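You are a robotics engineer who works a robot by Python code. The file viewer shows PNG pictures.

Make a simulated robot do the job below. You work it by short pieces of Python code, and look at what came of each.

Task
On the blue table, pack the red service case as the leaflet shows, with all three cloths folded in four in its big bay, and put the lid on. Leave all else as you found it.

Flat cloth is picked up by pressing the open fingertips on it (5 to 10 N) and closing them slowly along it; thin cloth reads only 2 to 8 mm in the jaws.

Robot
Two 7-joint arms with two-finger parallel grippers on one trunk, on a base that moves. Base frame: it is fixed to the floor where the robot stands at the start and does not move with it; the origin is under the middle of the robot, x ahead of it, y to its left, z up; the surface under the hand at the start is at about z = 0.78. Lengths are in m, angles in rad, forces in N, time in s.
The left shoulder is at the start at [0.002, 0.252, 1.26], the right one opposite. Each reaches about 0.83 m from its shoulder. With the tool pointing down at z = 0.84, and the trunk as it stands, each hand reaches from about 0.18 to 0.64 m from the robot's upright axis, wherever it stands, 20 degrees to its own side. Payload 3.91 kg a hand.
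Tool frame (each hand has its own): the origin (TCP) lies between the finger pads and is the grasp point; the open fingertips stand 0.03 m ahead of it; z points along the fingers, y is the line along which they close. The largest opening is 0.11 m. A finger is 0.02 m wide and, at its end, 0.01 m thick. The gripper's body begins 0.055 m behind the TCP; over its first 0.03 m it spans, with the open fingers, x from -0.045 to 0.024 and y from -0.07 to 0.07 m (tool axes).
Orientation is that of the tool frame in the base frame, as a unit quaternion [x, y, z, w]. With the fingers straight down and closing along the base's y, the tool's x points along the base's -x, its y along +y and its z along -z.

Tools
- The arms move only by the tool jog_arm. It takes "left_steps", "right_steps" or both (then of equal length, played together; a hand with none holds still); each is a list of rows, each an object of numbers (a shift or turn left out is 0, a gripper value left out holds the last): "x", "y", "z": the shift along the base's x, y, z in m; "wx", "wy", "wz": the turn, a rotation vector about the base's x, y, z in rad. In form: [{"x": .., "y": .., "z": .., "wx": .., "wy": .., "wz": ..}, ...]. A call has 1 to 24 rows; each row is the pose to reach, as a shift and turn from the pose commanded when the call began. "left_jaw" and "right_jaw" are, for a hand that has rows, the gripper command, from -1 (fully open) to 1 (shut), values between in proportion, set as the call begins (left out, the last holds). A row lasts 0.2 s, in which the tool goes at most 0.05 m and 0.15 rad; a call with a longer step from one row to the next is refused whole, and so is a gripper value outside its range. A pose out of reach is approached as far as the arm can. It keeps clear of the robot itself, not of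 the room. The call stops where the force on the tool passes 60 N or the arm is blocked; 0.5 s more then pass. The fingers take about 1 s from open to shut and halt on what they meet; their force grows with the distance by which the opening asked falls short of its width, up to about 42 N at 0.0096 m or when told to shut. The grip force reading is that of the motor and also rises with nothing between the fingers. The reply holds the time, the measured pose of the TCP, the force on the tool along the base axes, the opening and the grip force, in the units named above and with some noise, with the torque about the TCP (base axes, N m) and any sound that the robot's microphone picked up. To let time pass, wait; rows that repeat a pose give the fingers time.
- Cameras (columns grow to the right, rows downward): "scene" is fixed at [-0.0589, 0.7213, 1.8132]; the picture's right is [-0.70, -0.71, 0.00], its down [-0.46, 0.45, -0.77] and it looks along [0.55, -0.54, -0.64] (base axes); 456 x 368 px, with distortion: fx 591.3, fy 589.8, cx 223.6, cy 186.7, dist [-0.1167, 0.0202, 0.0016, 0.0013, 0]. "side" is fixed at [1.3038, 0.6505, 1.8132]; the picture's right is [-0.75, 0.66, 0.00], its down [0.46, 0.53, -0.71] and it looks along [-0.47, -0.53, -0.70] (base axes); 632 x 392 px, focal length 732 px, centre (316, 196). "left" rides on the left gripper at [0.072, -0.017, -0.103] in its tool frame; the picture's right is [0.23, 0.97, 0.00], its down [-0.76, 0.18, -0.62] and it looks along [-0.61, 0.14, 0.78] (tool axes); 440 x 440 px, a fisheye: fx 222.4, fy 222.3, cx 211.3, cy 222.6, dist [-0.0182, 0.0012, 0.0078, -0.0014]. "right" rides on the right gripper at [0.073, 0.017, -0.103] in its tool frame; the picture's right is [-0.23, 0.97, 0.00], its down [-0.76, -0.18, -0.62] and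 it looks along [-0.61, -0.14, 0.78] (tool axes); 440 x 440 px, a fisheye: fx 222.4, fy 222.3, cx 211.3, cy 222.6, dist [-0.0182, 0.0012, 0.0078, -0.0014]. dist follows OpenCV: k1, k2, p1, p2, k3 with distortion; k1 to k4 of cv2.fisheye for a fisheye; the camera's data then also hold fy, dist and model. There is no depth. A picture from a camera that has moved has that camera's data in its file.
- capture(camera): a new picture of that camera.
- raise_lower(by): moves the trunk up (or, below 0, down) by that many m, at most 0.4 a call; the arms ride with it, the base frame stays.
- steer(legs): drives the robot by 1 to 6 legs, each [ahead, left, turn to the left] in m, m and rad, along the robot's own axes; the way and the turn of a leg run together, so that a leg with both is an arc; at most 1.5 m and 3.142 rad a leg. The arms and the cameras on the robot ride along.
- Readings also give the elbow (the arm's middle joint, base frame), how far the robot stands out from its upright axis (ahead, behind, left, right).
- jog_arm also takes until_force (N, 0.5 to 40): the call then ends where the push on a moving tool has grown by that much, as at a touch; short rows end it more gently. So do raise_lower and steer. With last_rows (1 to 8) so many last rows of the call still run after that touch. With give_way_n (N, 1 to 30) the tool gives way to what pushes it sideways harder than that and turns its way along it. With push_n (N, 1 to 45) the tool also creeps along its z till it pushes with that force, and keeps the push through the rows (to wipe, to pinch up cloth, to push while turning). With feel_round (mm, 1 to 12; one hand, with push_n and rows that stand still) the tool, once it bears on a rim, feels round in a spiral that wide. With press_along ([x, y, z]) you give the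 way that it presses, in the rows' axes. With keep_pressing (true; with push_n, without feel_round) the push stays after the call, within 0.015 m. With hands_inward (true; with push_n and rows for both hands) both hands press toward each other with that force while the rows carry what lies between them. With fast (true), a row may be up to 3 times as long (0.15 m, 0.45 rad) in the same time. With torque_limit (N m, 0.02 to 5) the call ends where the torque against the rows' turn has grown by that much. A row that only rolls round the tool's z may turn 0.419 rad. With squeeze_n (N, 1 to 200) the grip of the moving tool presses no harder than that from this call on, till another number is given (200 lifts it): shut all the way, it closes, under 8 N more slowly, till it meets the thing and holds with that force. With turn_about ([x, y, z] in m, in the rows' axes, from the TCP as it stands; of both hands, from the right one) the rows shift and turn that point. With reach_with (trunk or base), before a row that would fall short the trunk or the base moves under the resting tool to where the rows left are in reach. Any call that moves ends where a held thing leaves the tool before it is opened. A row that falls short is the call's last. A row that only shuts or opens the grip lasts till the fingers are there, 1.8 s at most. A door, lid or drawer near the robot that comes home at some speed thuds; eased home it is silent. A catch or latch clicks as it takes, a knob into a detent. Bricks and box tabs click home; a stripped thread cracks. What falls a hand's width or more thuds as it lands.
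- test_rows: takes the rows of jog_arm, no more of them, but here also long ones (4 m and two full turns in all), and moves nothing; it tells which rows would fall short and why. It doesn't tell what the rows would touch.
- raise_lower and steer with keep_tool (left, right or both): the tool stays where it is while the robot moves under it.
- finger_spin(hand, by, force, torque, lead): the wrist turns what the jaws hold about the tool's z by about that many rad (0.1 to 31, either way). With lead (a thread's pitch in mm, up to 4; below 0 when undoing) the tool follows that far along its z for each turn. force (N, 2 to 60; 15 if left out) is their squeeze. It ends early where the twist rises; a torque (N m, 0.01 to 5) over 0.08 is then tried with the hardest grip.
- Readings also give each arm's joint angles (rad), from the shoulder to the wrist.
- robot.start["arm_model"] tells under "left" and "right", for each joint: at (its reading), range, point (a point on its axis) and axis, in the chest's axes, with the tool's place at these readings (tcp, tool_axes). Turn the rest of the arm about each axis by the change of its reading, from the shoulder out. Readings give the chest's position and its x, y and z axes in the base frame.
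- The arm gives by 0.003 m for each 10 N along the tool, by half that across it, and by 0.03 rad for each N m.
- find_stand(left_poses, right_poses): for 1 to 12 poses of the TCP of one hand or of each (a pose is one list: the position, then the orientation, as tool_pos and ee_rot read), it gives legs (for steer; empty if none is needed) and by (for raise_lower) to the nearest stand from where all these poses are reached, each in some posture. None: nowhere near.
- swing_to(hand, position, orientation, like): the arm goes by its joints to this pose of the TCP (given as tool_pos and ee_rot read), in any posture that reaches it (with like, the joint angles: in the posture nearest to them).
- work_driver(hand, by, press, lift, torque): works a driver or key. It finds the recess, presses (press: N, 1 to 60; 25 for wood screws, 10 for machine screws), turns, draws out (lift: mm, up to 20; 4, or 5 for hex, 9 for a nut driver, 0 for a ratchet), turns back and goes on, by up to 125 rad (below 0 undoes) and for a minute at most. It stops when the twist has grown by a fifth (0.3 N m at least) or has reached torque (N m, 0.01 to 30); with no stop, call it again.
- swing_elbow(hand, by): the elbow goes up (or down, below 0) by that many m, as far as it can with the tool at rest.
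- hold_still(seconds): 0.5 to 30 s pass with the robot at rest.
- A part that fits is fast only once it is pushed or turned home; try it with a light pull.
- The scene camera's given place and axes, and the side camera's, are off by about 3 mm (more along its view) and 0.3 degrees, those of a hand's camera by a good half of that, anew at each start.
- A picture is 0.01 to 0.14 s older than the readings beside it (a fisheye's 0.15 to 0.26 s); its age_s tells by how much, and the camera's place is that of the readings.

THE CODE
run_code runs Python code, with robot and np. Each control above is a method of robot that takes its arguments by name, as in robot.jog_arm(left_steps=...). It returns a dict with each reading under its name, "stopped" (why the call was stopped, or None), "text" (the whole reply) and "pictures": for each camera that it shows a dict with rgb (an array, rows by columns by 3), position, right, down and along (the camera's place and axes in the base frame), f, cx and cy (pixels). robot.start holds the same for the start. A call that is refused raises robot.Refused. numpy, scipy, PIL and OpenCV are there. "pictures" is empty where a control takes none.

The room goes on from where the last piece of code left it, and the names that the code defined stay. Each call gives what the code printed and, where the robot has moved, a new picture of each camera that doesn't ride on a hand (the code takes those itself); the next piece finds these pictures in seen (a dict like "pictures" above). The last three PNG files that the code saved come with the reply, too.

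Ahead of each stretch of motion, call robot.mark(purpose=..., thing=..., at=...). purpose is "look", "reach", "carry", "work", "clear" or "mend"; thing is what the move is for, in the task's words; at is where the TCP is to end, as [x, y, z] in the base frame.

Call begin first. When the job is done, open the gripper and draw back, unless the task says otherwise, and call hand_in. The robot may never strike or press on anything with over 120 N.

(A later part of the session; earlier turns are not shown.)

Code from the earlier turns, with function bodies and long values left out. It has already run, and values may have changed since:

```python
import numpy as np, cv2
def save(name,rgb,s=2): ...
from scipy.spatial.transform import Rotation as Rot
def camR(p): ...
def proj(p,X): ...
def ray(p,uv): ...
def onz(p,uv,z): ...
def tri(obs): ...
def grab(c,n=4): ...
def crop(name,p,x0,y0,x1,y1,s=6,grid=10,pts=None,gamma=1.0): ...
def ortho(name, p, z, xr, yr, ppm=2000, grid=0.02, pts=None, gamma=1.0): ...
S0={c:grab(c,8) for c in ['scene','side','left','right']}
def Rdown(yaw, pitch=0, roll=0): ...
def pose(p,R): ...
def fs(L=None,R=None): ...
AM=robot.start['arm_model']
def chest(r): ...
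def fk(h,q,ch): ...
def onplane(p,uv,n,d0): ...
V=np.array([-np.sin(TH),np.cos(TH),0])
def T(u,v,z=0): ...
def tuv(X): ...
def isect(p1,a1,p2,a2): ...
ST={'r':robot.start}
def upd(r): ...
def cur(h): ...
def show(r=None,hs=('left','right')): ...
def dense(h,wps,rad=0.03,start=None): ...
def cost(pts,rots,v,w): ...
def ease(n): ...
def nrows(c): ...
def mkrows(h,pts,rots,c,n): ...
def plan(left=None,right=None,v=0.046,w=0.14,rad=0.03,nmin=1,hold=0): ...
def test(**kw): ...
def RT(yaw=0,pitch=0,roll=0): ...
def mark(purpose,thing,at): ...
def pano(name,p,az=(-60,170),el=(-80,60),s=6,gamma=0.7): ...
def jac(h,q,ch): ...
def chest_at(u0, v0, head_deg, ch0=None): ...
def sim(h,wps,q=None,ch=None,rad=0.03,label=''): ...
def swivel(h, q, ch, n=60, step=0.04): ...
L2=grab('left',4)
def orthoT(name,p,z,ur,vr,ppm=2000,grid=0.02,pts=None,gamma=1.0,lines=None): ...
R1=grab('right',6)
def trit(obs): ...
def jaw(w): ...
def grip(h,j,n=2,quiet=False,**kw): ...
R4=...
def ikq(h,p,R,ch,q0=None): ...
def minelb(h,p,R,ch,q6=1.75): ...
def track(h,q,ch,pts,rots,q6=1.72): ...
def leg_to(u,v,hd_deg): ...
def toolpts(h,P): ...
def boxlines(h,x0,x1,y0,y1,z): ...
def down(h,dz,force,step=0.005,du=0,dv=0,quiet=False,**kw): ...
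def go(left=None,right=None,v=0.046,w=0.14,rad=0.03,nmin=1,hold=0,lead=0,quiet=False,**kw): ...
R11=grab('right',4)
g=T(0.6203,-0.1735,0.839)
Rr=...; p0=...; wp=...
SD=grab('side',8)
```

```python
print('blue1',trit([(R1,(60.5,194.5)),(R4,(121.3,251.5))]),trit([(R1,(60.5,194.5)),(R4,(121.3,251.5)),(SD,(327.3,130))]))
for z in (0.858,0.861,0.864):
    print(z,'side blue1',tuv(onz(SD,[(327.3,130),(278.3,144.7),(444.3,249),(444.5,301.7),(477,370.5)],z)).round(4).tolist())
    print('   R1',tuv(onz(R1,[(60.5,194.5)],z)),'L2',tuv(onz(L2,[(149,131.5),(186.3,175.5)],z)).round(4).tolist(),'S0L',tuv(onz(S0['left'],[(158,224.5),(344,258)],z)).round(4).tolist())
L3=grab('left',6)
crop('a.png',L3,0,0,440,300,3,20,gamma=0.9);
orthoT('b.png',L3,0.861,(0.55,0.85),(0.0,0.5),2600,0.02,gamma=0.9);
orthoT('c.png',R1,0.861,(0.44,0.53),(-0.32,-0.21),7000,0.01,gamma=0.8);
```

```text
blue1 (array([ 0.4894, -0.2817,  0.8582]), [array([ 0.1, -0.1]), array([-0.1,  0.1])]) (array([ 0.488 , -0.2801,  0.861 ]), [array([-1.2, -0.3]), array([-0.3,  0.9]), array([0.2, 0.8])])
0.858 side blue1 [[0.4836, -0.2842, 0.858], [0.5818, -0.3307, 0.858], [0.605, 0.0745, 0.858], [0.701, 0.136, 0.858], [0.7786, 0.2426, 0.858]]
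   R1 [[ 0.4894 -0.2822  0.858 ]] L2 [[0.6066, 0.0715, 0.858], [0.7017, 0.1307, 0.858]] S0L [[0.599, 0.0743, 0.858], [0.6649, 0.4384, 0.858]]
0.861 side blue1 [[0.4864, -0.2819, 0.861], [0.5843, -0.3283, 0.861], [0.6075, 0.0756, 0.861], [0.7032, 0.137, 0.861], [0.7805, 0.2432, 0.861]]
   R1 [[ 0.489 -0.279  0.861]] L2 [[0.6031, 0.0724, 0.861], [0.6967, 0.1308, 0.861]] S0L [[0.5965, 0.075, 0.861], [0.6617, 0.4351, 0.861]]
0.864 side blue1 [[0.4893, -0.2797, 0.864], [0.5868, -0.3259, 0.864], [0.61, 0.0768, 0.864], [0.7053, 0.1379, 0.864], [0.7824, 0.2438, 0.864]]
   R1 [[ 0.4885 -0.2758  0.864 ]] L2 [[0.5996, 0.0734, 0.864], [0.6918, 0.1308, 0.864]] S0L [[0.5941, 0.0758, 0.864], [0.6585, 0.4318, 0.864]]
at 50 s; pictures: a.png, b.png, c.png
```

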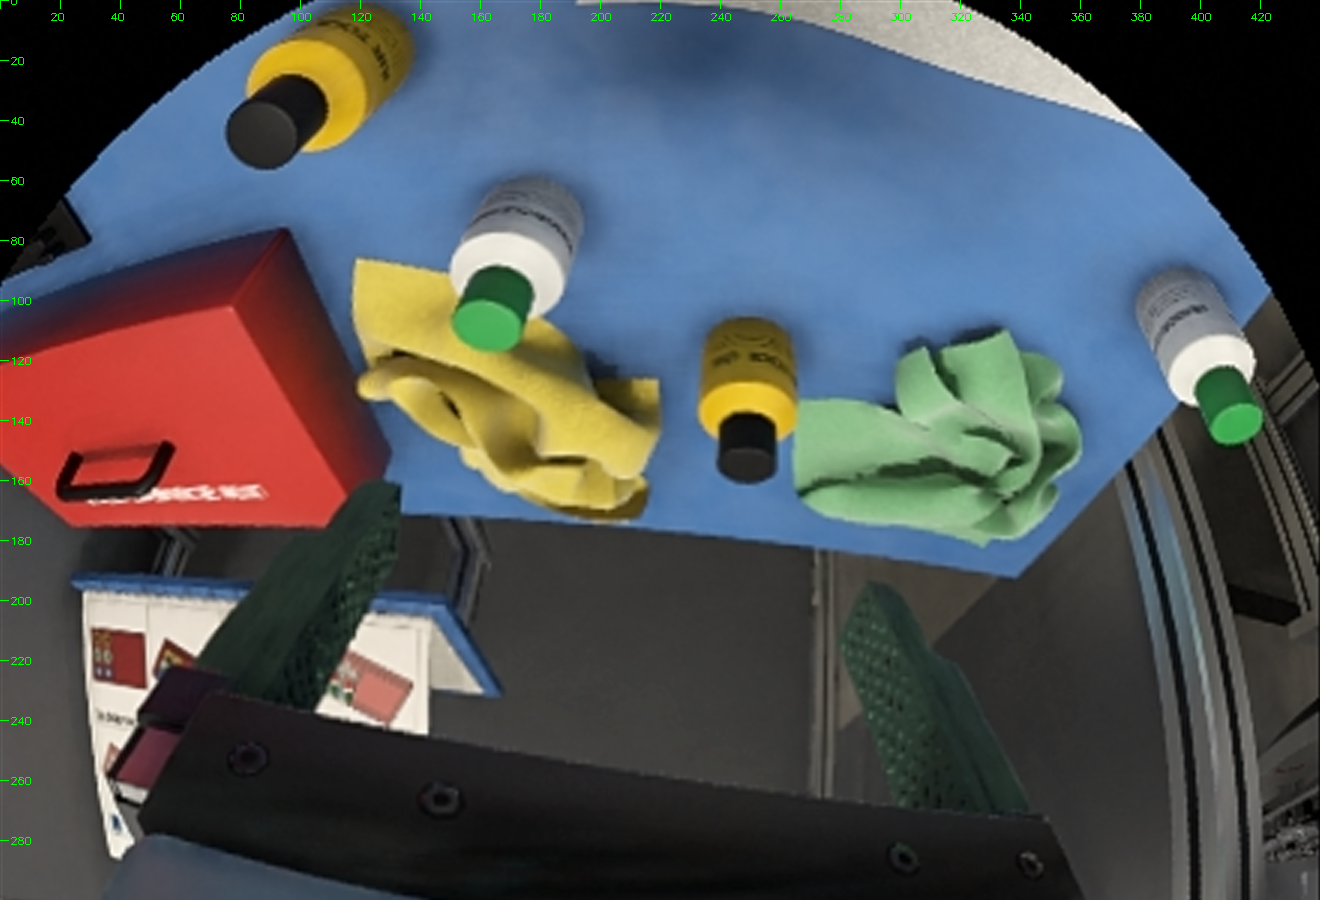

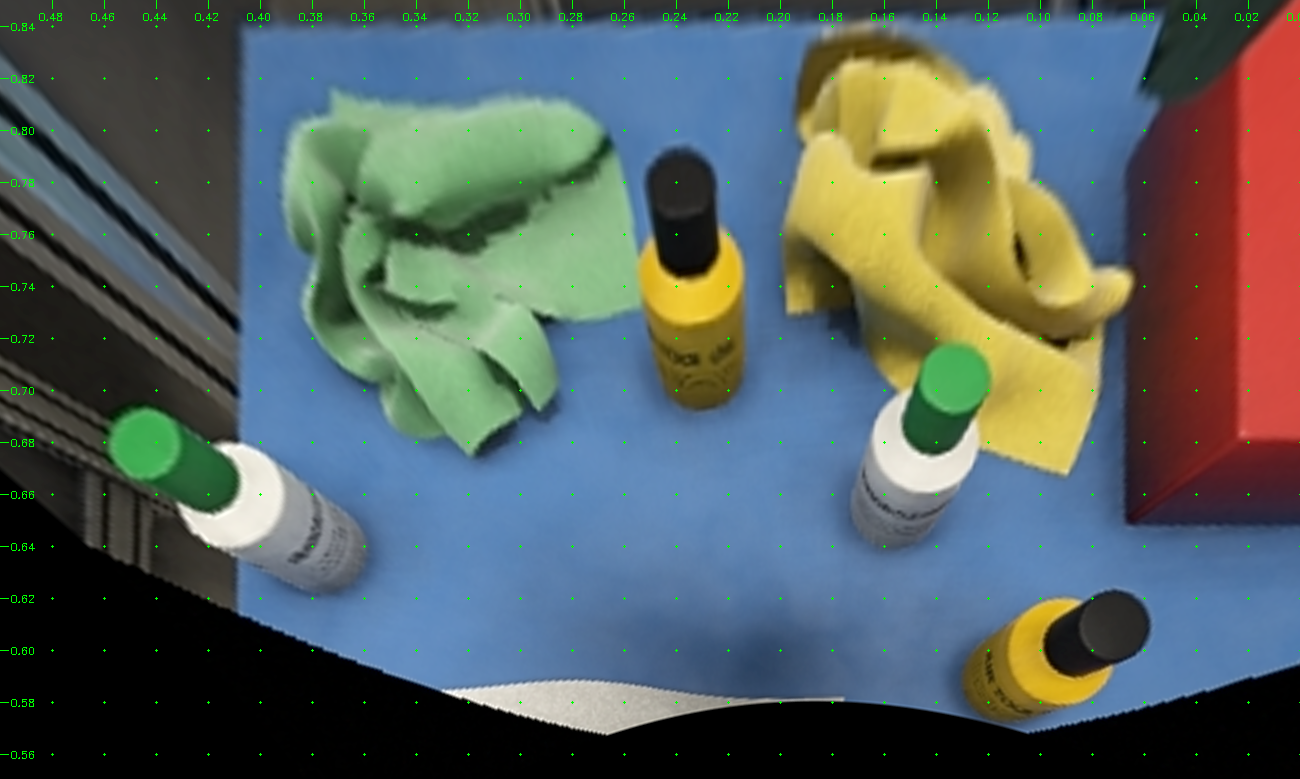

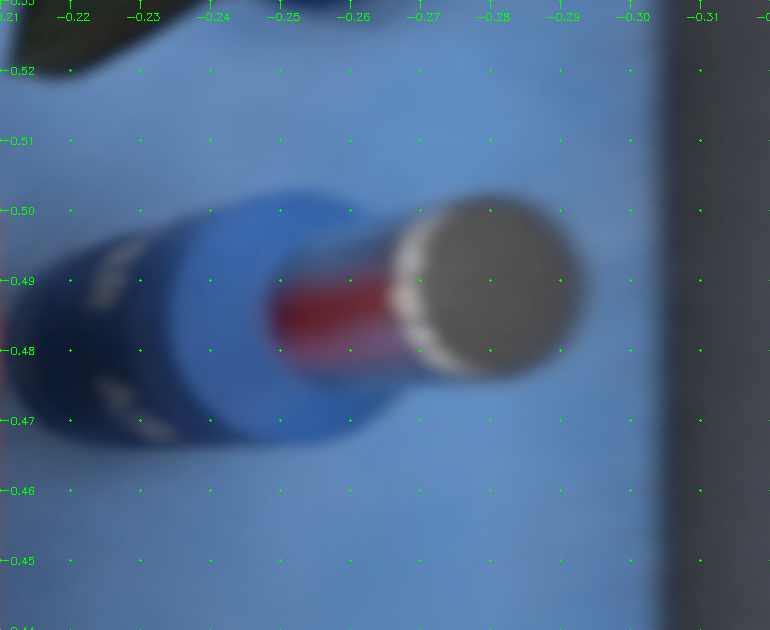

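```python
def capgrasp(u,v,R,zc=0.8495,back=0.020):
    return T(u,v,zc)-R.apply([0,0,back])
track.__defaults__=(1.77,)
Rb=RT(-25,25)
g=capgrasp(0.4893,-0.2812,Rb)
p0,Rr=cur('right')
wp=[(p0+[0,0,0.055],Rr),(g+T(-0.01,0.02,0.04),RT(-35,20)),(g+[0,0,0.025],Rb)]
q=sim('right',wp,label='reach')
Rp=RT(-15,25); pl=capgrasp(0.4795,-0.198,Rp,0.8495+0.007)
q=sim('right',[(g,Rb),(g+[0,0,0.07],),(pl+[0,0,0.063],Rp),(pl,)],q,label='place')
Rb2=RT(-35,25); g2=capgrasp(0.5875,-0.328,Rb2)
q=sim('right',[(pl+[0,0,0.04],),(g2+[0,0,0.045],Rb2),(g2,)],q,label='reach2')
pl2=capgrasp(0.4795,-0.1365,Rp,0.8495+0.007)
q=sim('right',[(g2+[0,0,0.07],),(pl2+[0,0,0.063],Rp),(pl2,)],q,label='place2')
test(right=wp)
```

```text
reach right elb v[-0.359,-0.274] u[0.12,0.18] zmin 1.02 end [ 0.125 -0.359  1.1  ] err 0.0000 minmargin j6 0.24 q [ 0.87  0.87 -1.1   1.82  0.69 -1.25  0.98]
place right elb v[-0.366,-0.343] u[0.12,0.14] zmin 1.08 end [ 0.137 -0.343  1.079] err 0.0000 minmargin j4 0.50 q [ 0.84  0.8  -1.18  1.92  0.6  -1.27  0.98]
reach2 right elb v[-0.350,-0.312] u[0.14,0.21] zmin 1.08 end [ 0.212 -0.312  1.089] err 0.0000 minmargin j4 0.54 q [ 1.01  0.59 -1.09  1.26  0.69 -1.17  0.9 ]
place2 right elb v[-0.338,-0.312] u[0.16,0.21] zmin 1.06 end [ 0.163 -0.319  1.061] err 0.0000 minmargin j4 0.46 q [ 0.85  0.68 -1.24  1.96  0.51 -1.38  1.1 ]
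11 rows: every row is in reach
at 50 s; pictures: scene, side
```

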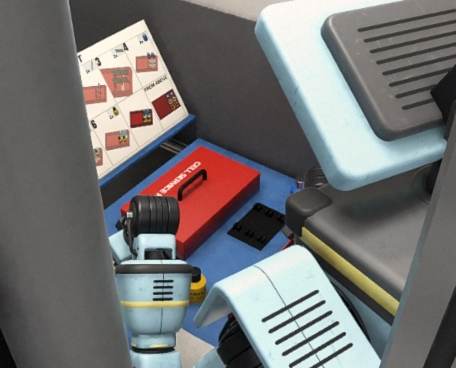

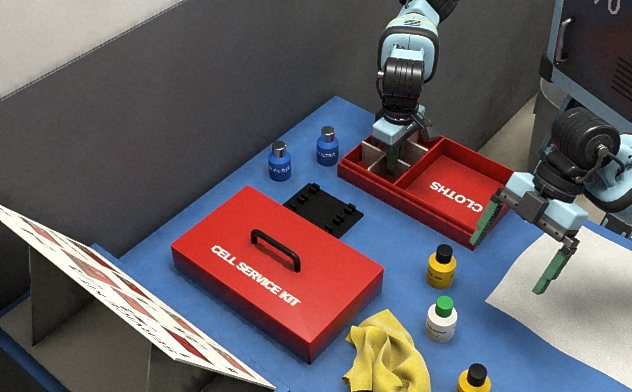

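```python
def simswing(h,q,dz,ch=None,q6=1.8):
    ch=ch or chest(ST['r']); z0=tuv(fk(h,q,ch)[2][3])[2]
    sw=[s for s in swivel(h,q,ch,n=60) if abs(s[0][5])<=q6]
    s=min(sw,key=lambda s:abs(s[1][2]-z0-dz)+0.01*np.linalg.norm(s[0]-q)); print(' swing ->',np.round(s[1],3),np.round(s[0],2)); return s[0]
Rb2=RT(-35,25); g2=capgrasp(0.5875,-0.328,Rb2)
wp=[(p0+[0,0,0.055],Rr),(g2+T(-0.03,0.04,0.045),RT(-45,20)),(g2+[0,0,0.028],Rb2)]
q=sim('right',wp,label='reach')
q=simswing('right',q,-0.10)
Rp=RT(-20,25); pl2=capgrasp(0.4795,-0.1365,Rp,0.8565); pl=capgrasp(0.4795,-0.198,Rp,0.8565)
q=sim('right',[(g2,),(g2+[0,0,0.07],),(pl2+[0,0,0.063],Rp),(pl2,)],q,label='place2')
q=sim('right',[(pl2+[0,0,0.04],),(g+[0,0,0.047],Rb),(g,)],q,label='reach1')
q=sim('right',[(g+[0,0,0.07],),(pl+[0,0,0.063],Rp),(pl,)],q,label='place1')
```

```text
reach right elb v[-0.323,-0.274] u[0.17,0.21] zmin 1.02 end [ 0.211 -0.322  1.103] err 0.0000 minmargin j6 0.24 q [ 1.06  0.63 -1.11  1.33  0.73 -1.22  0.92]
 swing -> [ 0.222 -0.202  1.003] [ 0.7   0.19 -0.19  1.33  0.11 -1.47  0.37]
place2 right elb v[-0.227,-0.168] u[0.12,0.23] zmin 0.96 end [ 0.12  -0.218  0.966] err 0.0000 minmargin j6 0.24 q [ 0.42  0.39 -0.67  1.96  0.21 -1.6   0.72]
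reach1 right elb v[-0.275,-0.218] u[0.10,0.13] zmin 0.97 end [ 0.105 -0.268  0.992] err 0.0000 minmargin j6 0.30 q [ 0.44  0.54 -0.45  1.77  0.4  -1.43  0.56]
place1 right elb v[-0.279,-0.247] u[0.10,0.12] zmin 0.98 end [ 0.106 -0.247  0.979] err 0.0000 minmargin j6 0.32 q [ 0.41  0.48 -0.57  1.92  0.32 -1.52  0.64]
at 50 s; pictures: none, as the robot has not moved
```

```python
mark('reach','first blue bottle',g2)
go(right=wp,rad=0.02,lead=1,right_jaw=jaw(0.05))
r=upd(robot.swing_elbow(hand='right',by=-0.09)); show(r,['right'])
R15=grab('right',4)
def toolcheck(name,h,pic,z,s=0.05,pts=None,ppm=6000):
    p,R=cur(h); zd=R.apply([0,0,1]); c=tuv(p+zd*0.02)
    return orthoT(name,pic,z,(c[0]-s,c[0]+s),(c[1]-s,c[1]+s),ppm,0.01,gamma=0.8,pts=pts)
toolcheck('a.png','right',R15,0.859,0.06,pts=[(0.5875,-0.328)]);
crop('b.png',R15,0,0,440,300,2.5,20,gamma=0.8);
```

```text
t 54.2 stopped: None | base [0.1131, 0.1794, -0.207] chest [0.0935, 0.1839, 1.2633] trunk [-0.515, -0.001]
  right uvz [ 0.5786 -0.3236  0.8941] zdir [ 0.339 -0.244 -0.909] yaw -35.3 F [-0.2 -0.3  0. ] w 0.0496 gf 0.1 elb [ 0.21  -0.318  1.096] q [ 1.02  0.61 -1.06  1.32  0.7  -1.24  0.9 ]
  >> right joints allow a turn about the tool's z of: [2.967, -4.189]
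  >> stops so far: 2
t 55.9 stopped: None | base [0.1131, 0.1794, -0.207] chest [0.0937, 0.1842, 1.2632] trunk [-0.515, -0.001]
  right uvz [ 0.579  -0.3223  0.8946] zdir [ 0.34  -0.243 -0.908] yaw -35.0 F [-0.1 -0.3  0. ] w 0.0496 gf 0.1 elb [ 0.215 -0.224  1.011] q [ 0.72  0.27 -0.31  1.33  0.21 -1.46  0.46]
  >> stops so far: 2
at 56 s; pictures: scene, side, a.png, b.png
```

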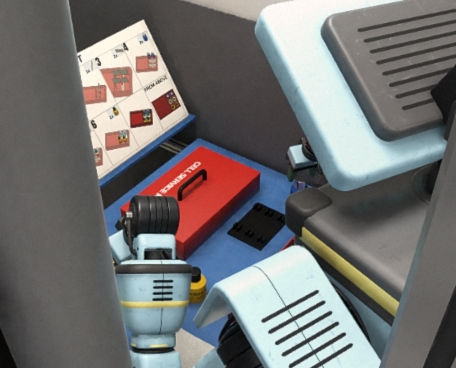

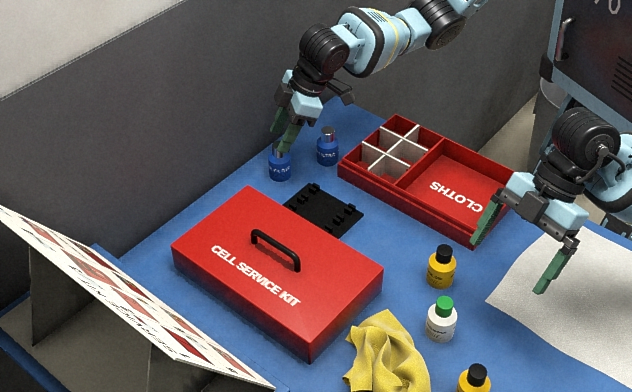

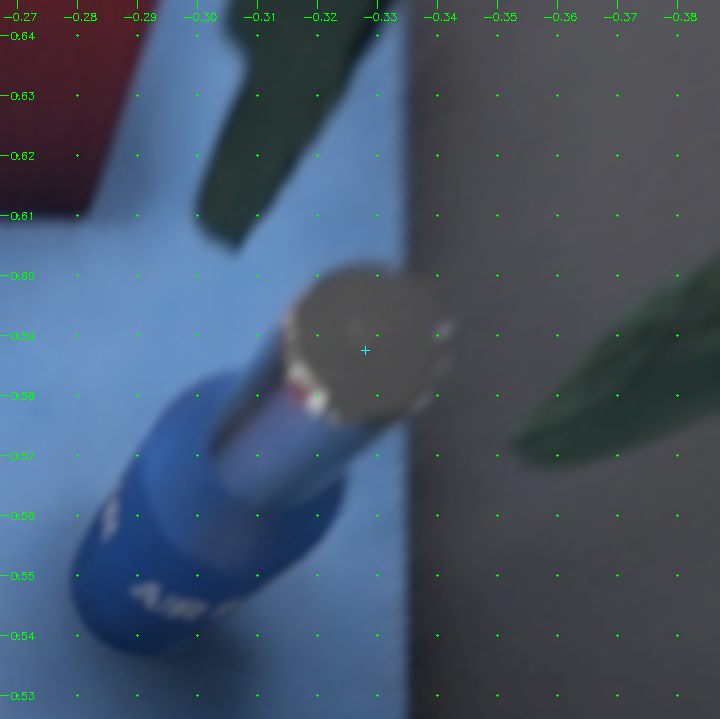

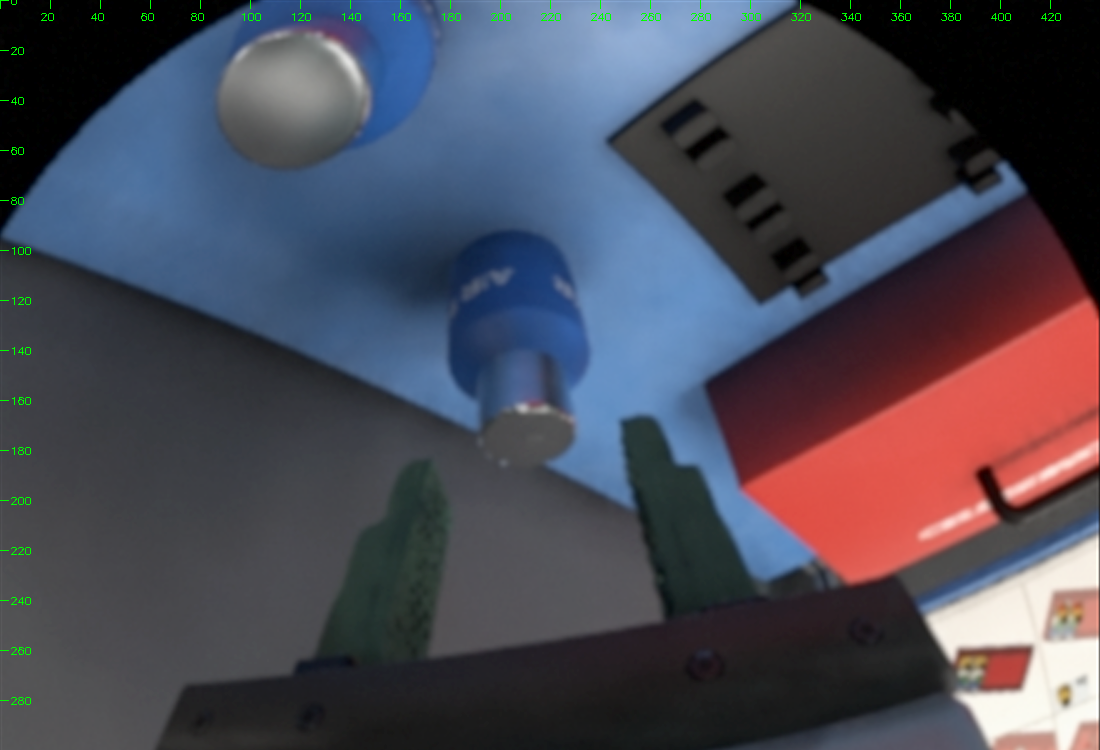

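```python
g2=capgrasp(0.589,-0.3287,Rb2)
go(right=[(g2,Rb2)],v=0.02,quiet=True)
grip('right',1.0,1)
p0,Rr=cur('right')
wp=[(p0+[0,0,0.075],),(pl2+[0,0,0.068],Rp),(pl2+[0,0,0.056],)]
sim('right',wp)
if 0.02<ST['r']['right_gripper_width']<0.03 and test(right=wp,rad=0.015):
    mark('carry','first blue bottle',pl2)
    go(right=wp,rad=0.015,v=0.035)
    R16=grab('right',4)
    crop('b.png',R16,0,0,440,300,2.5,20,gamma=0.8);
    SD=grab('side',4); crop('a.png',SD,300,80,450,200,7,10,gamma=0.8,pts=[T(0.4795,-0.1365,z) for z in (0.787,0.835,0.845,0.922)]);
```

```text
t 57.8 stopped: None | base [0.1131, 0.1794, -0.207] chest [0.0937, 0.1838, 1.2632] trunk [-0.515, -0.001]
  right uvz [ 0.5816 -0.325   0.8673] zdir [ 0.35  -0.247 -0.903] yaw -35.1 F [-0.2 -0.3  0.1] w 0.0264 gf 42.1 elb [ 0.214 -0.22   1.008] q [ 0.7   0.26 -0.32  1.26  0.2  -1.36  0.46]
  >> right joints allow a turn about the tool's z of: [2.793, -4.014]
  >> stops so far: 2
 right elb v[-0.247,-0.201] u[0.15,0.22] zmin 0.97 end [ 0.145 -0.246  0.989] err 0.0000 minmargin j6 0.24 q [ 0.54  0.44 -0.72  2.06  0.33 -1.74  0.81]
8 rows: every row is in reach
t 60.7 stopped: None | base [0.1131, 0.1794, -0.207] chest [0.0937, 0.1839, 1.2632] trunk [-0.515, -0.001]
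  right uvz [ 0.4726 -0.1335  0.9313] zdir [ 0.396 -0.145 -0.907] yaw -20.4 F [-0.  -0.3 -0.6] w 0.0264 gf 42.0 elb [ 0.137 -0.176  0.954] q [ 0.4   0.23 -0.49  2.06  0.14 -1.81  0.55]
  >> right joints allow a turn about the tool's z of: [1.047, -5.061]
  >> stops so far: 2
at 61 s; pictures: scene, side, b.png, a.png
```

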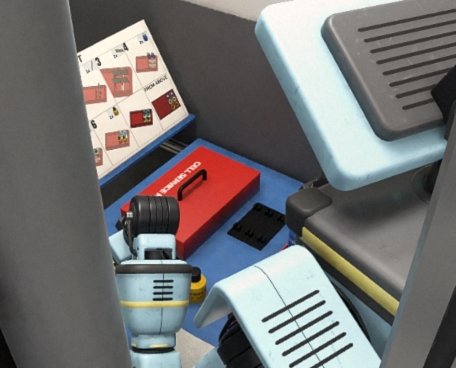

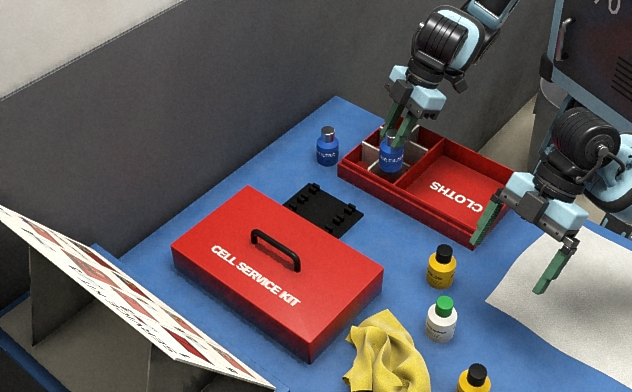

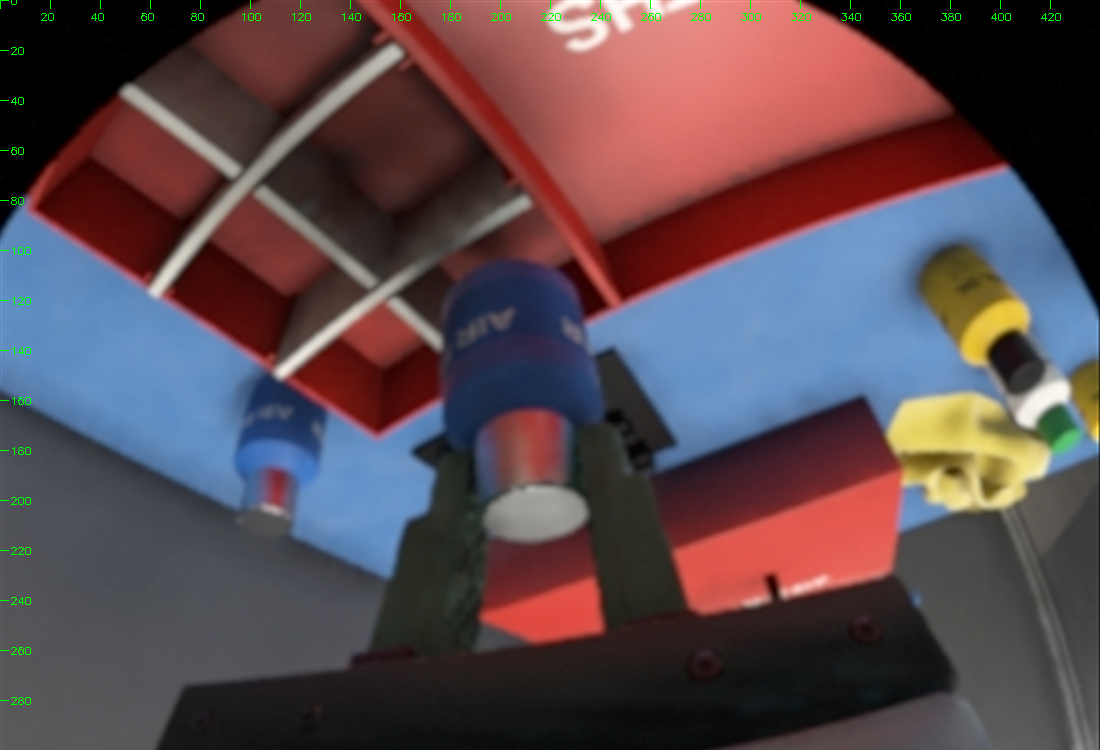

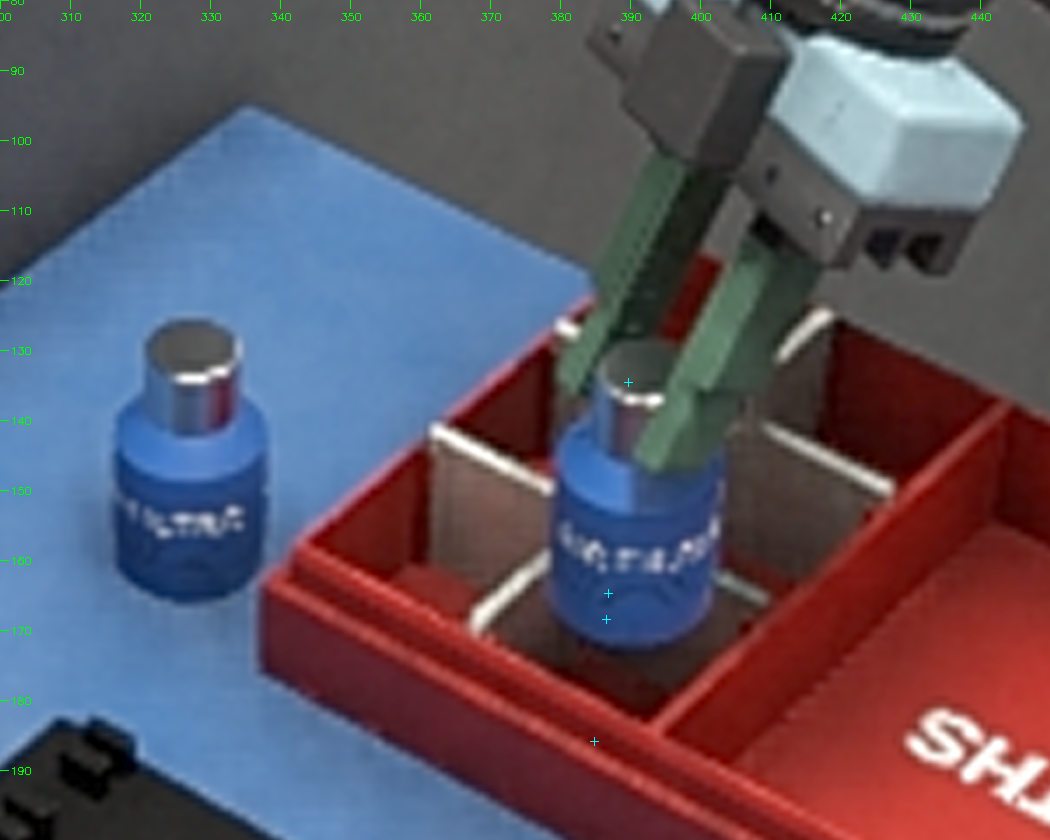

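```python
def circ(u,v,z,r,n=24): return [T(u+r*np.cos(a),v+r*np.sin(a),z) for a in np.linspace(0,2*np.pi,n,endpoint=False)]
p0,Rr=cur('right'); c=tuv(p0+Rr.apply([0,0,0.02])); print(c)
pts=circ(c[0],c[1],c[2]+0.0095,0.0135)+circ(c[0],c[1],c[2]-0.0685,0.022)+[T(0.4487,-0.1672,0.835),T(0.3875,-0.1672,0.835),T(0.5085,-0.1065,0.83),T(0.4487,-0.1085,0.835)]
crop('a.png',R16,120,40,300,230,5,20,gamma=0.8,pts=pts);
```

```text
[ 0.4805 -0.1364  0.9132]
at 61 s; pictures: a.png
```

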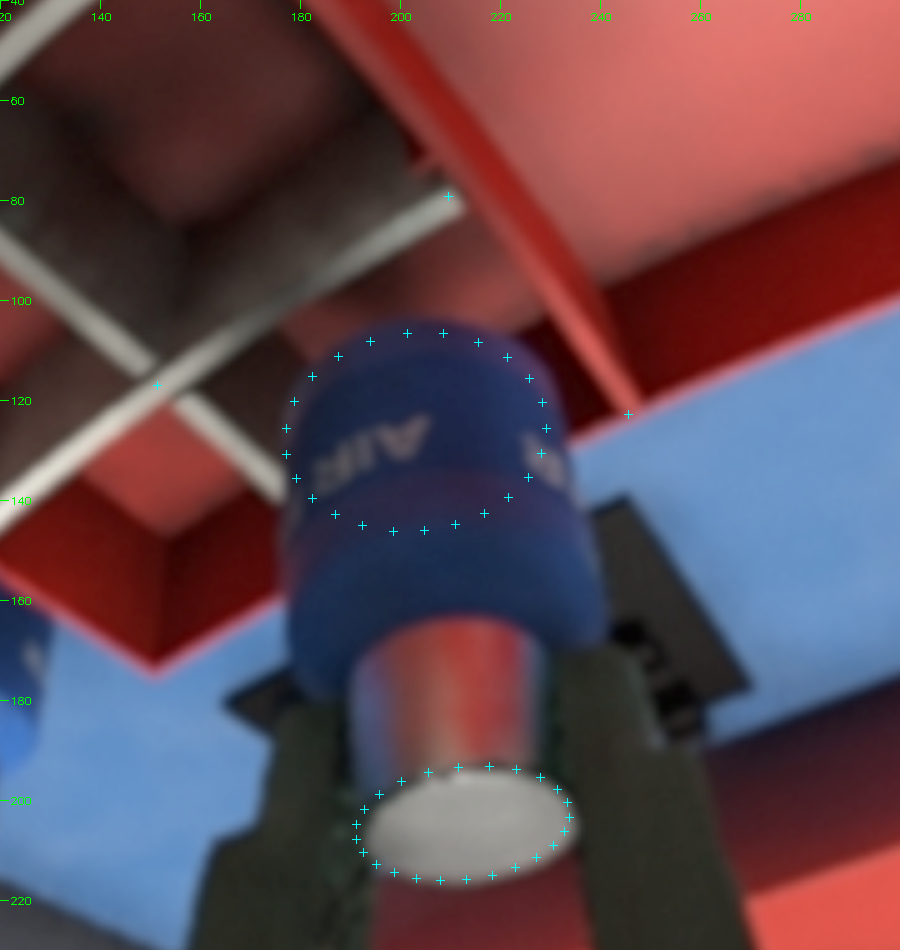

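```python
down('right',0.063,4,step=0.005,du=-0.0005)
z=ST['r']['right_tool_pos'][2]
if z<0.878:
    p0,Rr=cur('right'); Rb=RT(-25,25); g=capgrasp(0.4893,-0.2812,Rb)
    mark('clear','first blue bottle',p0+[0,0,0.04])
    grip('right',jaw(0.048),1,quiet=True)
    wp=[(p0+[0,0,0.042],),(g+[0,0,0.049],Rb),(g+[0,0,0.026],)]
    sim('right',wp)
    mark('reach','second blue bottle',g)
    go(right=wp,rad=0.012,v=0.035)
    R17=grab('right',4)
    toolcheck('a.png','right',R17,0.859,0.06,pts=[(0.4893,-0.2812)]);
```

```text
t 64.0 stopped: stopped in row 13 (right hand): the force on the tool changed by as much as was asked; the commanded pose now lies on the row's line, as far along as the tool got | base [0.1131, 0.1794, -0.207] chest [0.0936, 0.1839, 1.2632] trunk [-0.515, -0.001]
  right uvz [ 0.4725 -0.1344  0.8746] zdir [ 0.395 -0.141 -0.908] yaw -19.9 F [-0.  -0.2 -0.7] w 0.0264 gf 42.3 elb [ 0.112 -0.172  0.947] q [ 0.32  0.25 -0.51  1.95  0.11 -1.62  0.55]
  >> right joints allow a turn about the tool's z of: [1.047, -5.061]
  >> stops so far: 2
  >> stopped in row 13 (right hand): the force on the tool changed by as much as was asked; the commanded pose now lies on the row's line, as far along as the tool got
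  torque [ 0.0182 -0.013   0.01  ]
 right elb v[-0.233,-0.172] u[0.11,0.13] zmin 0.95 end [ 0.115 -0.23   0.972] err 0.0000 minmargin j6 0.26 q [ 0.4   0.4  -0.27  1.82  0.31 -1.57  0.4 ]
t 66.6 stopped: None | base [0.1131, 0.1794, -0.207] chest [0.0936, 0.1839, 1.2632] trunk [-0.515, -0.001]
  right uvz [ 0.4818 -0.2774  0.8942] zdir [ 0.383 -0.181 -0.906] yaw -25.0 F [-0.  -0.2  0.1] w 0.0484 gf 0.0 elb [ 0.116 -0.228  0.971] q [ 0.4   0.39 -0.26  1.82  0.3  -1.57  0.4 ]
  >> right joints allow a turn about the tool's z of: [1.92, -4.189]
  >> stops so far: 2
at 67 s; pictures: scene, side, a.png
```

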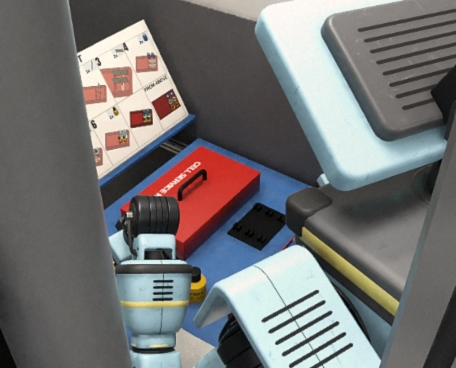

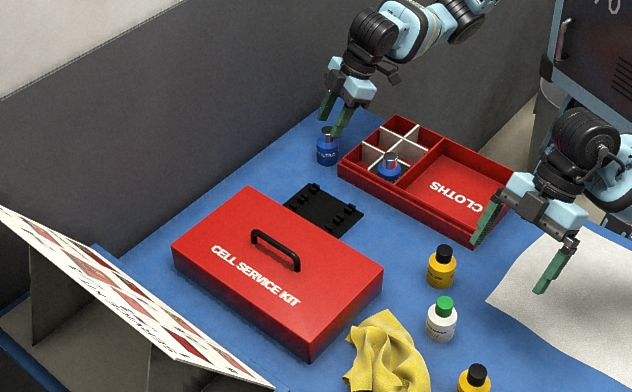

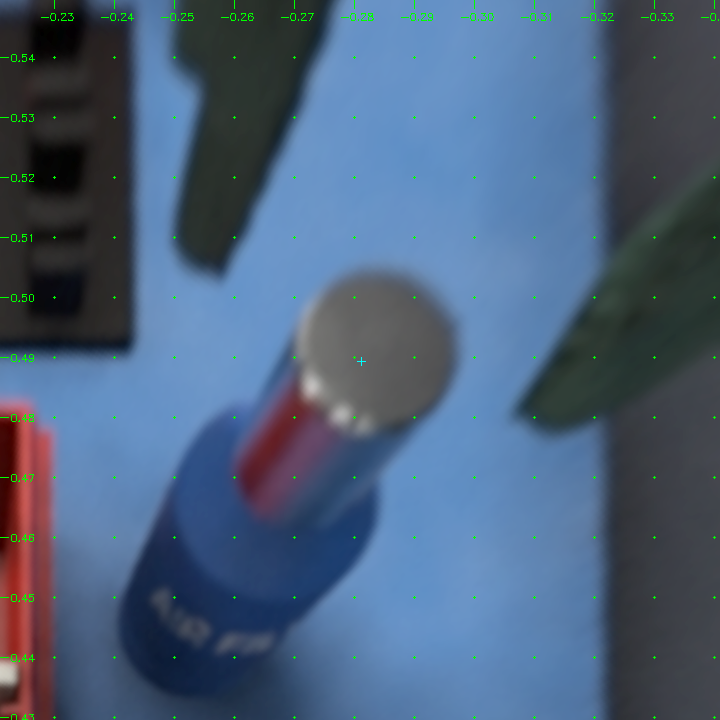

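```python
g=capgrasp(0.490,-0.2828,Rb)
go(right=[(g,Rb)],v=0.02,quiet=True)
grip('right',1.0,1)
p0,Rr=cur('right'); Rp=RT(-22,25); pl=capgrasp(0.4793,-0.198,Rp,0.8565)
wp=[(p0+[0,0,0.072],),(pl+[0,0,0.065],Rp),(pl+[0,0,0.054],)]
sim('right',wp)
if 0.02<ST['r']['right_gripper_width']<0.03 and test(right=wp,rad=0.012):
    mark('carry','second blue bottle',pl)
    go(right=wp,rad=0.012,v=0.03)
    down('right',0.060,4,step=0.005)
def caps(h,q,ch):
    tcp,Rt,P,_=fk(h,q,ch); t=lambda *a: tcp+Rt@np.array(a)
    return [(P[1],P[3],0.065),(P[3],P[5],0.06),(P[5],t(0,0,-0.1),0.052),(t(-0.01,-0.045,-0.08),t(-0.01,0.045,-0.08),0.038),(t(0.075,0,-0.11),t(0.03,0,-0.14),0.028),(t(0,0,-0.05),t(0,0,0.02),0.035)]
def segd(a,b,c,d):
    s=np.linspace(0,1,12)[:,None]; A=a+(b-a)*s; B=c+(d-c)*s
    return np.linalg.norm(A[:,None]-B[None],axis=2).min()
def armgap(ql,qr,ch):
    return min(segd(a,b,c,d)-r1-r2 for a,b,r1 in caps('left',ql,ch) for c,d,r2 in caps('right',qr,ch))
def vext(h,q,ch):
    C=caps(h,q,ch); return min(min(a@V,b@V)-r for a,b,r in C),max(max(a@V,b@V)+r for a,b,r in C)
def sim(h,wps,q=None,ch=None,rad=0.03,label='',other=None):
    r=ST['r']; q=r[h+'_joint angles'] if q is None else q; ch=ch or chest(r)
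    oh='left' if h=='right' else 'right'; other=r[oh+'_joint angles'] if other is None else other
    tcp,Rt,P,_=fk(h,q,ch)
    pts,rots=dense(h,wps,rad,start=(tcp,Rot.from_matrix(Rt)))
    o=track(h,q,ch,pts[::2],rots[::2])
    o+=track(h,o[-1][0],ch,pts[-1:],rots[-1:])
    Q=np.array([x[0] for x in o]); E=tuv(np.array([x[1] for x in o])); err=max(x[2] for x in o); lim=np.array(AM[h]['range'])
    mg=np.minimum(Q-lim[:,0],lim[:,1]-Q).min(0)
    S=list(Q[::4])+[Q[-1]]
    gap=min(armgap(x,other,ch) if h=='left' else armgap(other,x,ch) for x in S); ve=np.array([vext(h,x,ch) for x in S])
    print(label,h,'elb v[%.3f,%.3f] u[%.2f,%.2f] zmin %.2f'%(E[:,1].min(),E[:,1].max(),E[:,0].min(),E[:,0].max(),E[:,2].min()),'end',np.round(E[-1],3),'err %.4f'%err,'mg j%d %.2f'%(mg.argmin()+1,mg.min()),'gap %.3f'%gap,'vext[%.3f,%.3f]'%(ve[:,0].min(),ve[:,1].max()),'q',np.round(Q[-1],2))
    return Q[-1]
```

```text
t 68.0 stopped: None | base [0.1131, 0.1794, -0.207] chest [0.0936, 0.1839, 1.2632] trunk [-0.515, -0.001]
  right uvz [ 0.4822 -0.279   0.8673] zdir [ 0.382 -0.174 -0.908] yaw -25.0 F [ 0.2 -0.1  0.2] w 0.0264 gf 41.4 elb [ 0.111 -0.224  0.968] q [ 0.38  0.38 -0.27  1.76  0.29 -1.49  0.39]
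  >> right joints allow a turn about the tool's z of: [1.92, -4.189]
  >> stops so far: 2
 right elb v[-0.235,-0.212] u[0.11,0.13] zmin 0.97 end [ 0.124 -0.214  0.966] err 0.0000 minmargin j6 0.24 q [ 0.41  0.35 -0.4   2.02  0.26 -1.74  0.53]
5 rows: every row is in reach
t 69.8 stopped: None | base [0.1131, 0.1794, -0.207] chest [0.0936, 0.1837, 1.2632] trunk [-0.515, -0.001]
  right uvz [ 0.4705 -0.1948  0.9285] zdir [ 0.392 -0.162 -0.905] yaw -22.2 F [ 0.1 -0.2 -0.7] w 0.0264 gf 41.9 elb [ 0.123 -0.204  0.961] q [ 0.39  0.32 -0.38  2.02  0.22 -1.75  0.49]
  >> right joints allow a turn about the tool's z of: [1.222, -4.887]
  >> stops so far: 2
t 72.9 stopped: stopped in row 12 (right hand): the force on the tool changed by as much as was asked; the commanded pose now lies on the row's line, as far along as the tool got | base [0.1131, 0.1794, -0.207] chest [0.0937, 0.1839, 1.2632] trunk [-0.515, -0.001]
  right uvz [ 0.4711 -0.1953  0.8737] zdir [ 0.392 -0.162 -0.905] yaw -22.2 F [ 0.1 -0.2 -0.7] w 0.0264 gf 41.5 elb [ 0.104 -0.196  0.954] q [ 0.32  0.32 -0.4   1.92  0.18 -1.58  0.49]
  >> right joints allow a turn about the tool's z of: [1.222, -4.887]
  >> stops so far: 2
  >> stopped in row 12 (right hand): the force on the tool changed by as much as was asked; the commanded pose now lies on the row's line, as far along as the tool got
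  torque [0.0213 0.0067 0.    ]
at 73 s; pictures: scene, side
```

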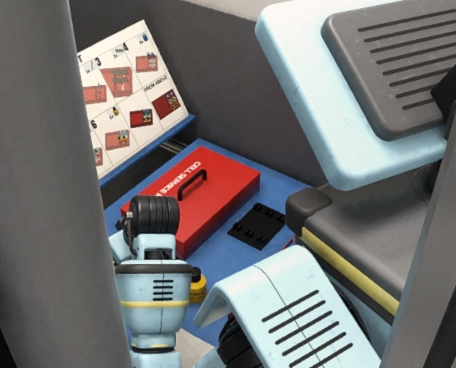

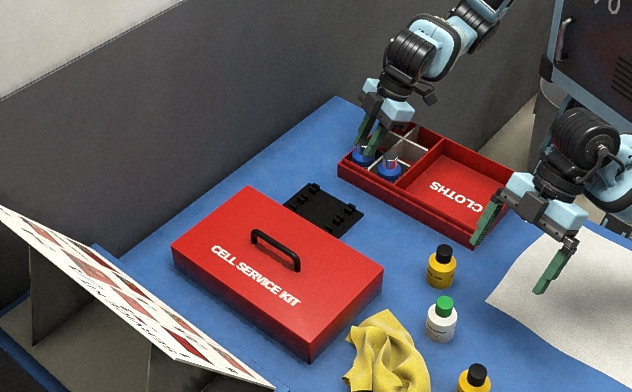

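```python
p0,Rr=cur('right')
cands=[(T(0.40,-0.30,1.25),RT(-25,85)),(T(0.36,-0.29,1.33),RT(-30,105)),(T(0.42,-0.31,1.15),RT(-25,70)),(T(0.30,-0.28,1.40),RT(-35,120))]
parks=[]
for c in cands:
    parks.append(sim('right',[(p0+[0,0,0.05],),c],label='park'))
BT={'w1':(0.703,0.133),'w2':(0.677,0.443),'y1':(0.607,0.072),'y2':(0.779,0.238)}
CELL={'mr':(0.418,-0.198),'ml':(0.418,-0.1365),'nr':(0.3564,-0.1975),'nl':(0.3564,-0.136)}
def leftcycle(q,b,cell,yb,yc,other,pitch=25):
    Rb=RT(yb,pitch); g=capgrasp(*BT[b],Rb); Rp=RT(yc,pitch); pl=capgrasp(*CELL[cell],Rp,0.8565)
    tcp=fk('left',q,chest(ST['r']))[0]
    q=sim('left',[(tcp+[0,0,0.045],),(g+[0,0,0.055],Rb),(g,)],q,label='reach '+b,other=other)
    q=sim('left',[(g+[0,0,0.105],),(pl+[0,0,0.098],Rp),(pl,)],q,label='place '+cell,other=other)
    return q
for pk in parks[:2]:
    print('----')
    q=ST['r']['left_joint angles']
    for b,cell,yb,yc in [('w1','mr',-25,-65),('w2','ml',10,-65),('y1','nr',-35,-70),('y2','nl',-15,-70)]:
        q=leftcycle(q,b,cell,yb,yc,pk)
```

```text
park right elb v[-0.270,-0.196] u[0.08,0.12] zmin 0.95 end [ 0.11  -0.269  0.995] err 0.0302 mg j4 0.01 gap 0.281 vext[-0.365,-0.011] q [ 0.45  0.48  0.16  2.5   0.28 -1.36  0.33]
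park right elb v[-0.373,-0.196] u[0.04,0.11] zmin 0.95 end [ 0.037 -0.373  1.109] err 0.0681 mg j4 0.02 gap 0.280 vext[-0.438,-0.011] q [ 0.5   1.02 -0.07  2.5  -0.05 -1.12  1.  ]
park right elb v[-0.272,-0.196] u[0.05,0.11] zmin 0.95 end [ 0.05  -0.272  0.99 ] err 0.0000 mg j4 0.03 gap 0.282 vext[-0.358,-0.011] q [ 0.26  0.58  0.07  2.48  0.27 -1.38  0.45]
park right elb v[-0.409,-0.196] u[-0.03,0.11] zmin 0.95 end [-0.034 -0.398  1.284] err 0.1092 mg j4 0.02 gap 0.280 vext[-0.469,-0.011] q [ 2.83  1.52 -2.45  2.49 -0.28 -1.19  1.65]
----
reach w1 left elb v[0.428,0.497] u[0.41,0.49] zmin 0.98 end [0.472 0.44  1.035] err 0.0002 mg j6 0.17 gap 0.374 vext[0.068,0.561] q [ 0.81  0.47 -0.92  1.53  0.52 -1.32  0.72]
place mr left elb v[0.186,0.443] u[0.39,0.50] zmin 1.04 end [0.394 0.191 1.054] err 0.0000 mg j2 0.08 gap 0.088 vext[-0.233,0.508] q [ 0.92 -0.32 -1.33  1.11  0.48 -1.25  0.58]
reach w2 left elb v[0.190,0.660] u[0.39,0.46] zmin 1.02 end [0.393 0.651 1.121] err 0.0000 mg j2 0.08 gap 0.110 vext[-0.233,0.725] q [ 0.37  1.16 -0.68  1.89  0.63 -1.18  1.24]
place ml left elb v[0.239,0.667] u[0.39,0.48] zmin 1.03 end [0.427 0.249 1.034] err 0.0000 mg j4 0.24 gap 0.138 vext[-0.172,0.731] q [ 0.9  -0.11 -1.38  1.44  0.49 -1.34  0.67]
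reach y1 left elb v[0.246,0.425] u[0.43,0.49] zmin 1.03 end [0.472 0.425 1.032] err 0.0000 mg j2 0.29 gap 0.160 vext[-0.172,0.490] q [ 0.83  0.43 -1.13  1.72  0.49 -1.37  0.84]
place nr left elb v[0.180,0.425] u[0.39,0.50] zmin 1.03 end [0.389 0.188 1.053] err 0.0000 mg j2 0.06 gap 0.070 vext[-0.233,0.490] q [ 0.92 -0.33 -1.46  1.21  0.51 -1.27  0.66]
reach y2 left elb v[0.186,0.500] u[0.39,0.50] zmin 1.04 end [0.491 0.491 1.076] err 0.0000 mg j2 0.07 gap 0.087 vext[-0.233,0.565] q [ 0.9   0.65 -0.98  1.39  0.69 -1.17  0.74]
place nl left elb v[0.228,0.506] u[0.42,0.51] zmin 1.04 end [0.422 0.24  1.036] err 0.0000 mg j2 0.24 gap 0.112 vext[-0.171,0.570] q [ 0.92 -0.14 -1.51  1.52  0.5  -1.35  0.75]
----
reach w1 left elb v[0.428,0.497] u[0.41,0.49] zmin 0.98 end [0.472 0.44  1.035] err 0.0002 mg j6 0.17 gap 0.374 vext[0.068,0.561] q [ 0.81  0.47 -0.92  1.53  0.52 -1.32  0.72]
place mr left elb v[0.186,0.443] u[0.39,0.50] zmin 1.04 end [0.394 0.191 1.054] err 0.0000 mg j2 0.08 gap 0.117 vext[-0.233,0.508] q [ 0.92 -0.32 -1.33  1.11  0.48 -1.25  0.58]
reach w2 left elb v[0.190,0.660] u[0.39,0.46] zmin 1.02 end [0.393 0.651 1.121] err 0.0000 mg j2 0.08 gap 0.147 vext[-0.233,0.725] q [ 0.37  1.16 -0.68  1.89  0.63 -1.18  1.24]
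place ml left elb v[0.239,0.667] u[0.39,0.48] zmin 1.03 end [0.427 0.249 1.034] err 0.0000 mg j4 0.24 gap 0.155 vext[-0.172,0.731] q [ 0.9  -0.11 -1.38  1.44  0.49 -1.34  0.67]
reach y1 left elb v[0.246,0.425] u[0.43,0.49] zmin 1.03 end [0.472 0.425 1.032] err 0.0000 mg j2 0.29 gap 0.185 vext[-0.172,0.490] q [ 0.83  0.43 -1.13  1.72  0.49 -1.37  0.84]
place nr left elb v[0.180,0.425] u[0.39,0.50] zmin 1.03 end [0.389 0.188 1.053] err 0.0000 mg j2 0.06 gap 0.094 vext[-0.233,0.490] q [ 0.92 -0.33 -1.46  1.21  0.51 -1.27  0.66]
reach y2 left elb v[0.186,0.500] u[0.39,0.50] zmin 1.04 end [0.491 0.491 1.076] err 0.0000 mg j2 0.07 gap 0.130 vext[-0.233,0.565] q [ 0.9   0.65 -0.98  1.39  0.69 -1.17  0.74]
place nl left elb v[0.228,0.506] u[0.42,0.51] zmin 1.04 end [0.422 0.24  1.036] err 0.0000 mg j2 0.24 gap 0.136 vext[-0.171,0.570] q [ 0.92 -0.14 -1.51  1.52  0.5  -1.35  0.75]
at 73 s; pictures: none, as the robot has not moved
```

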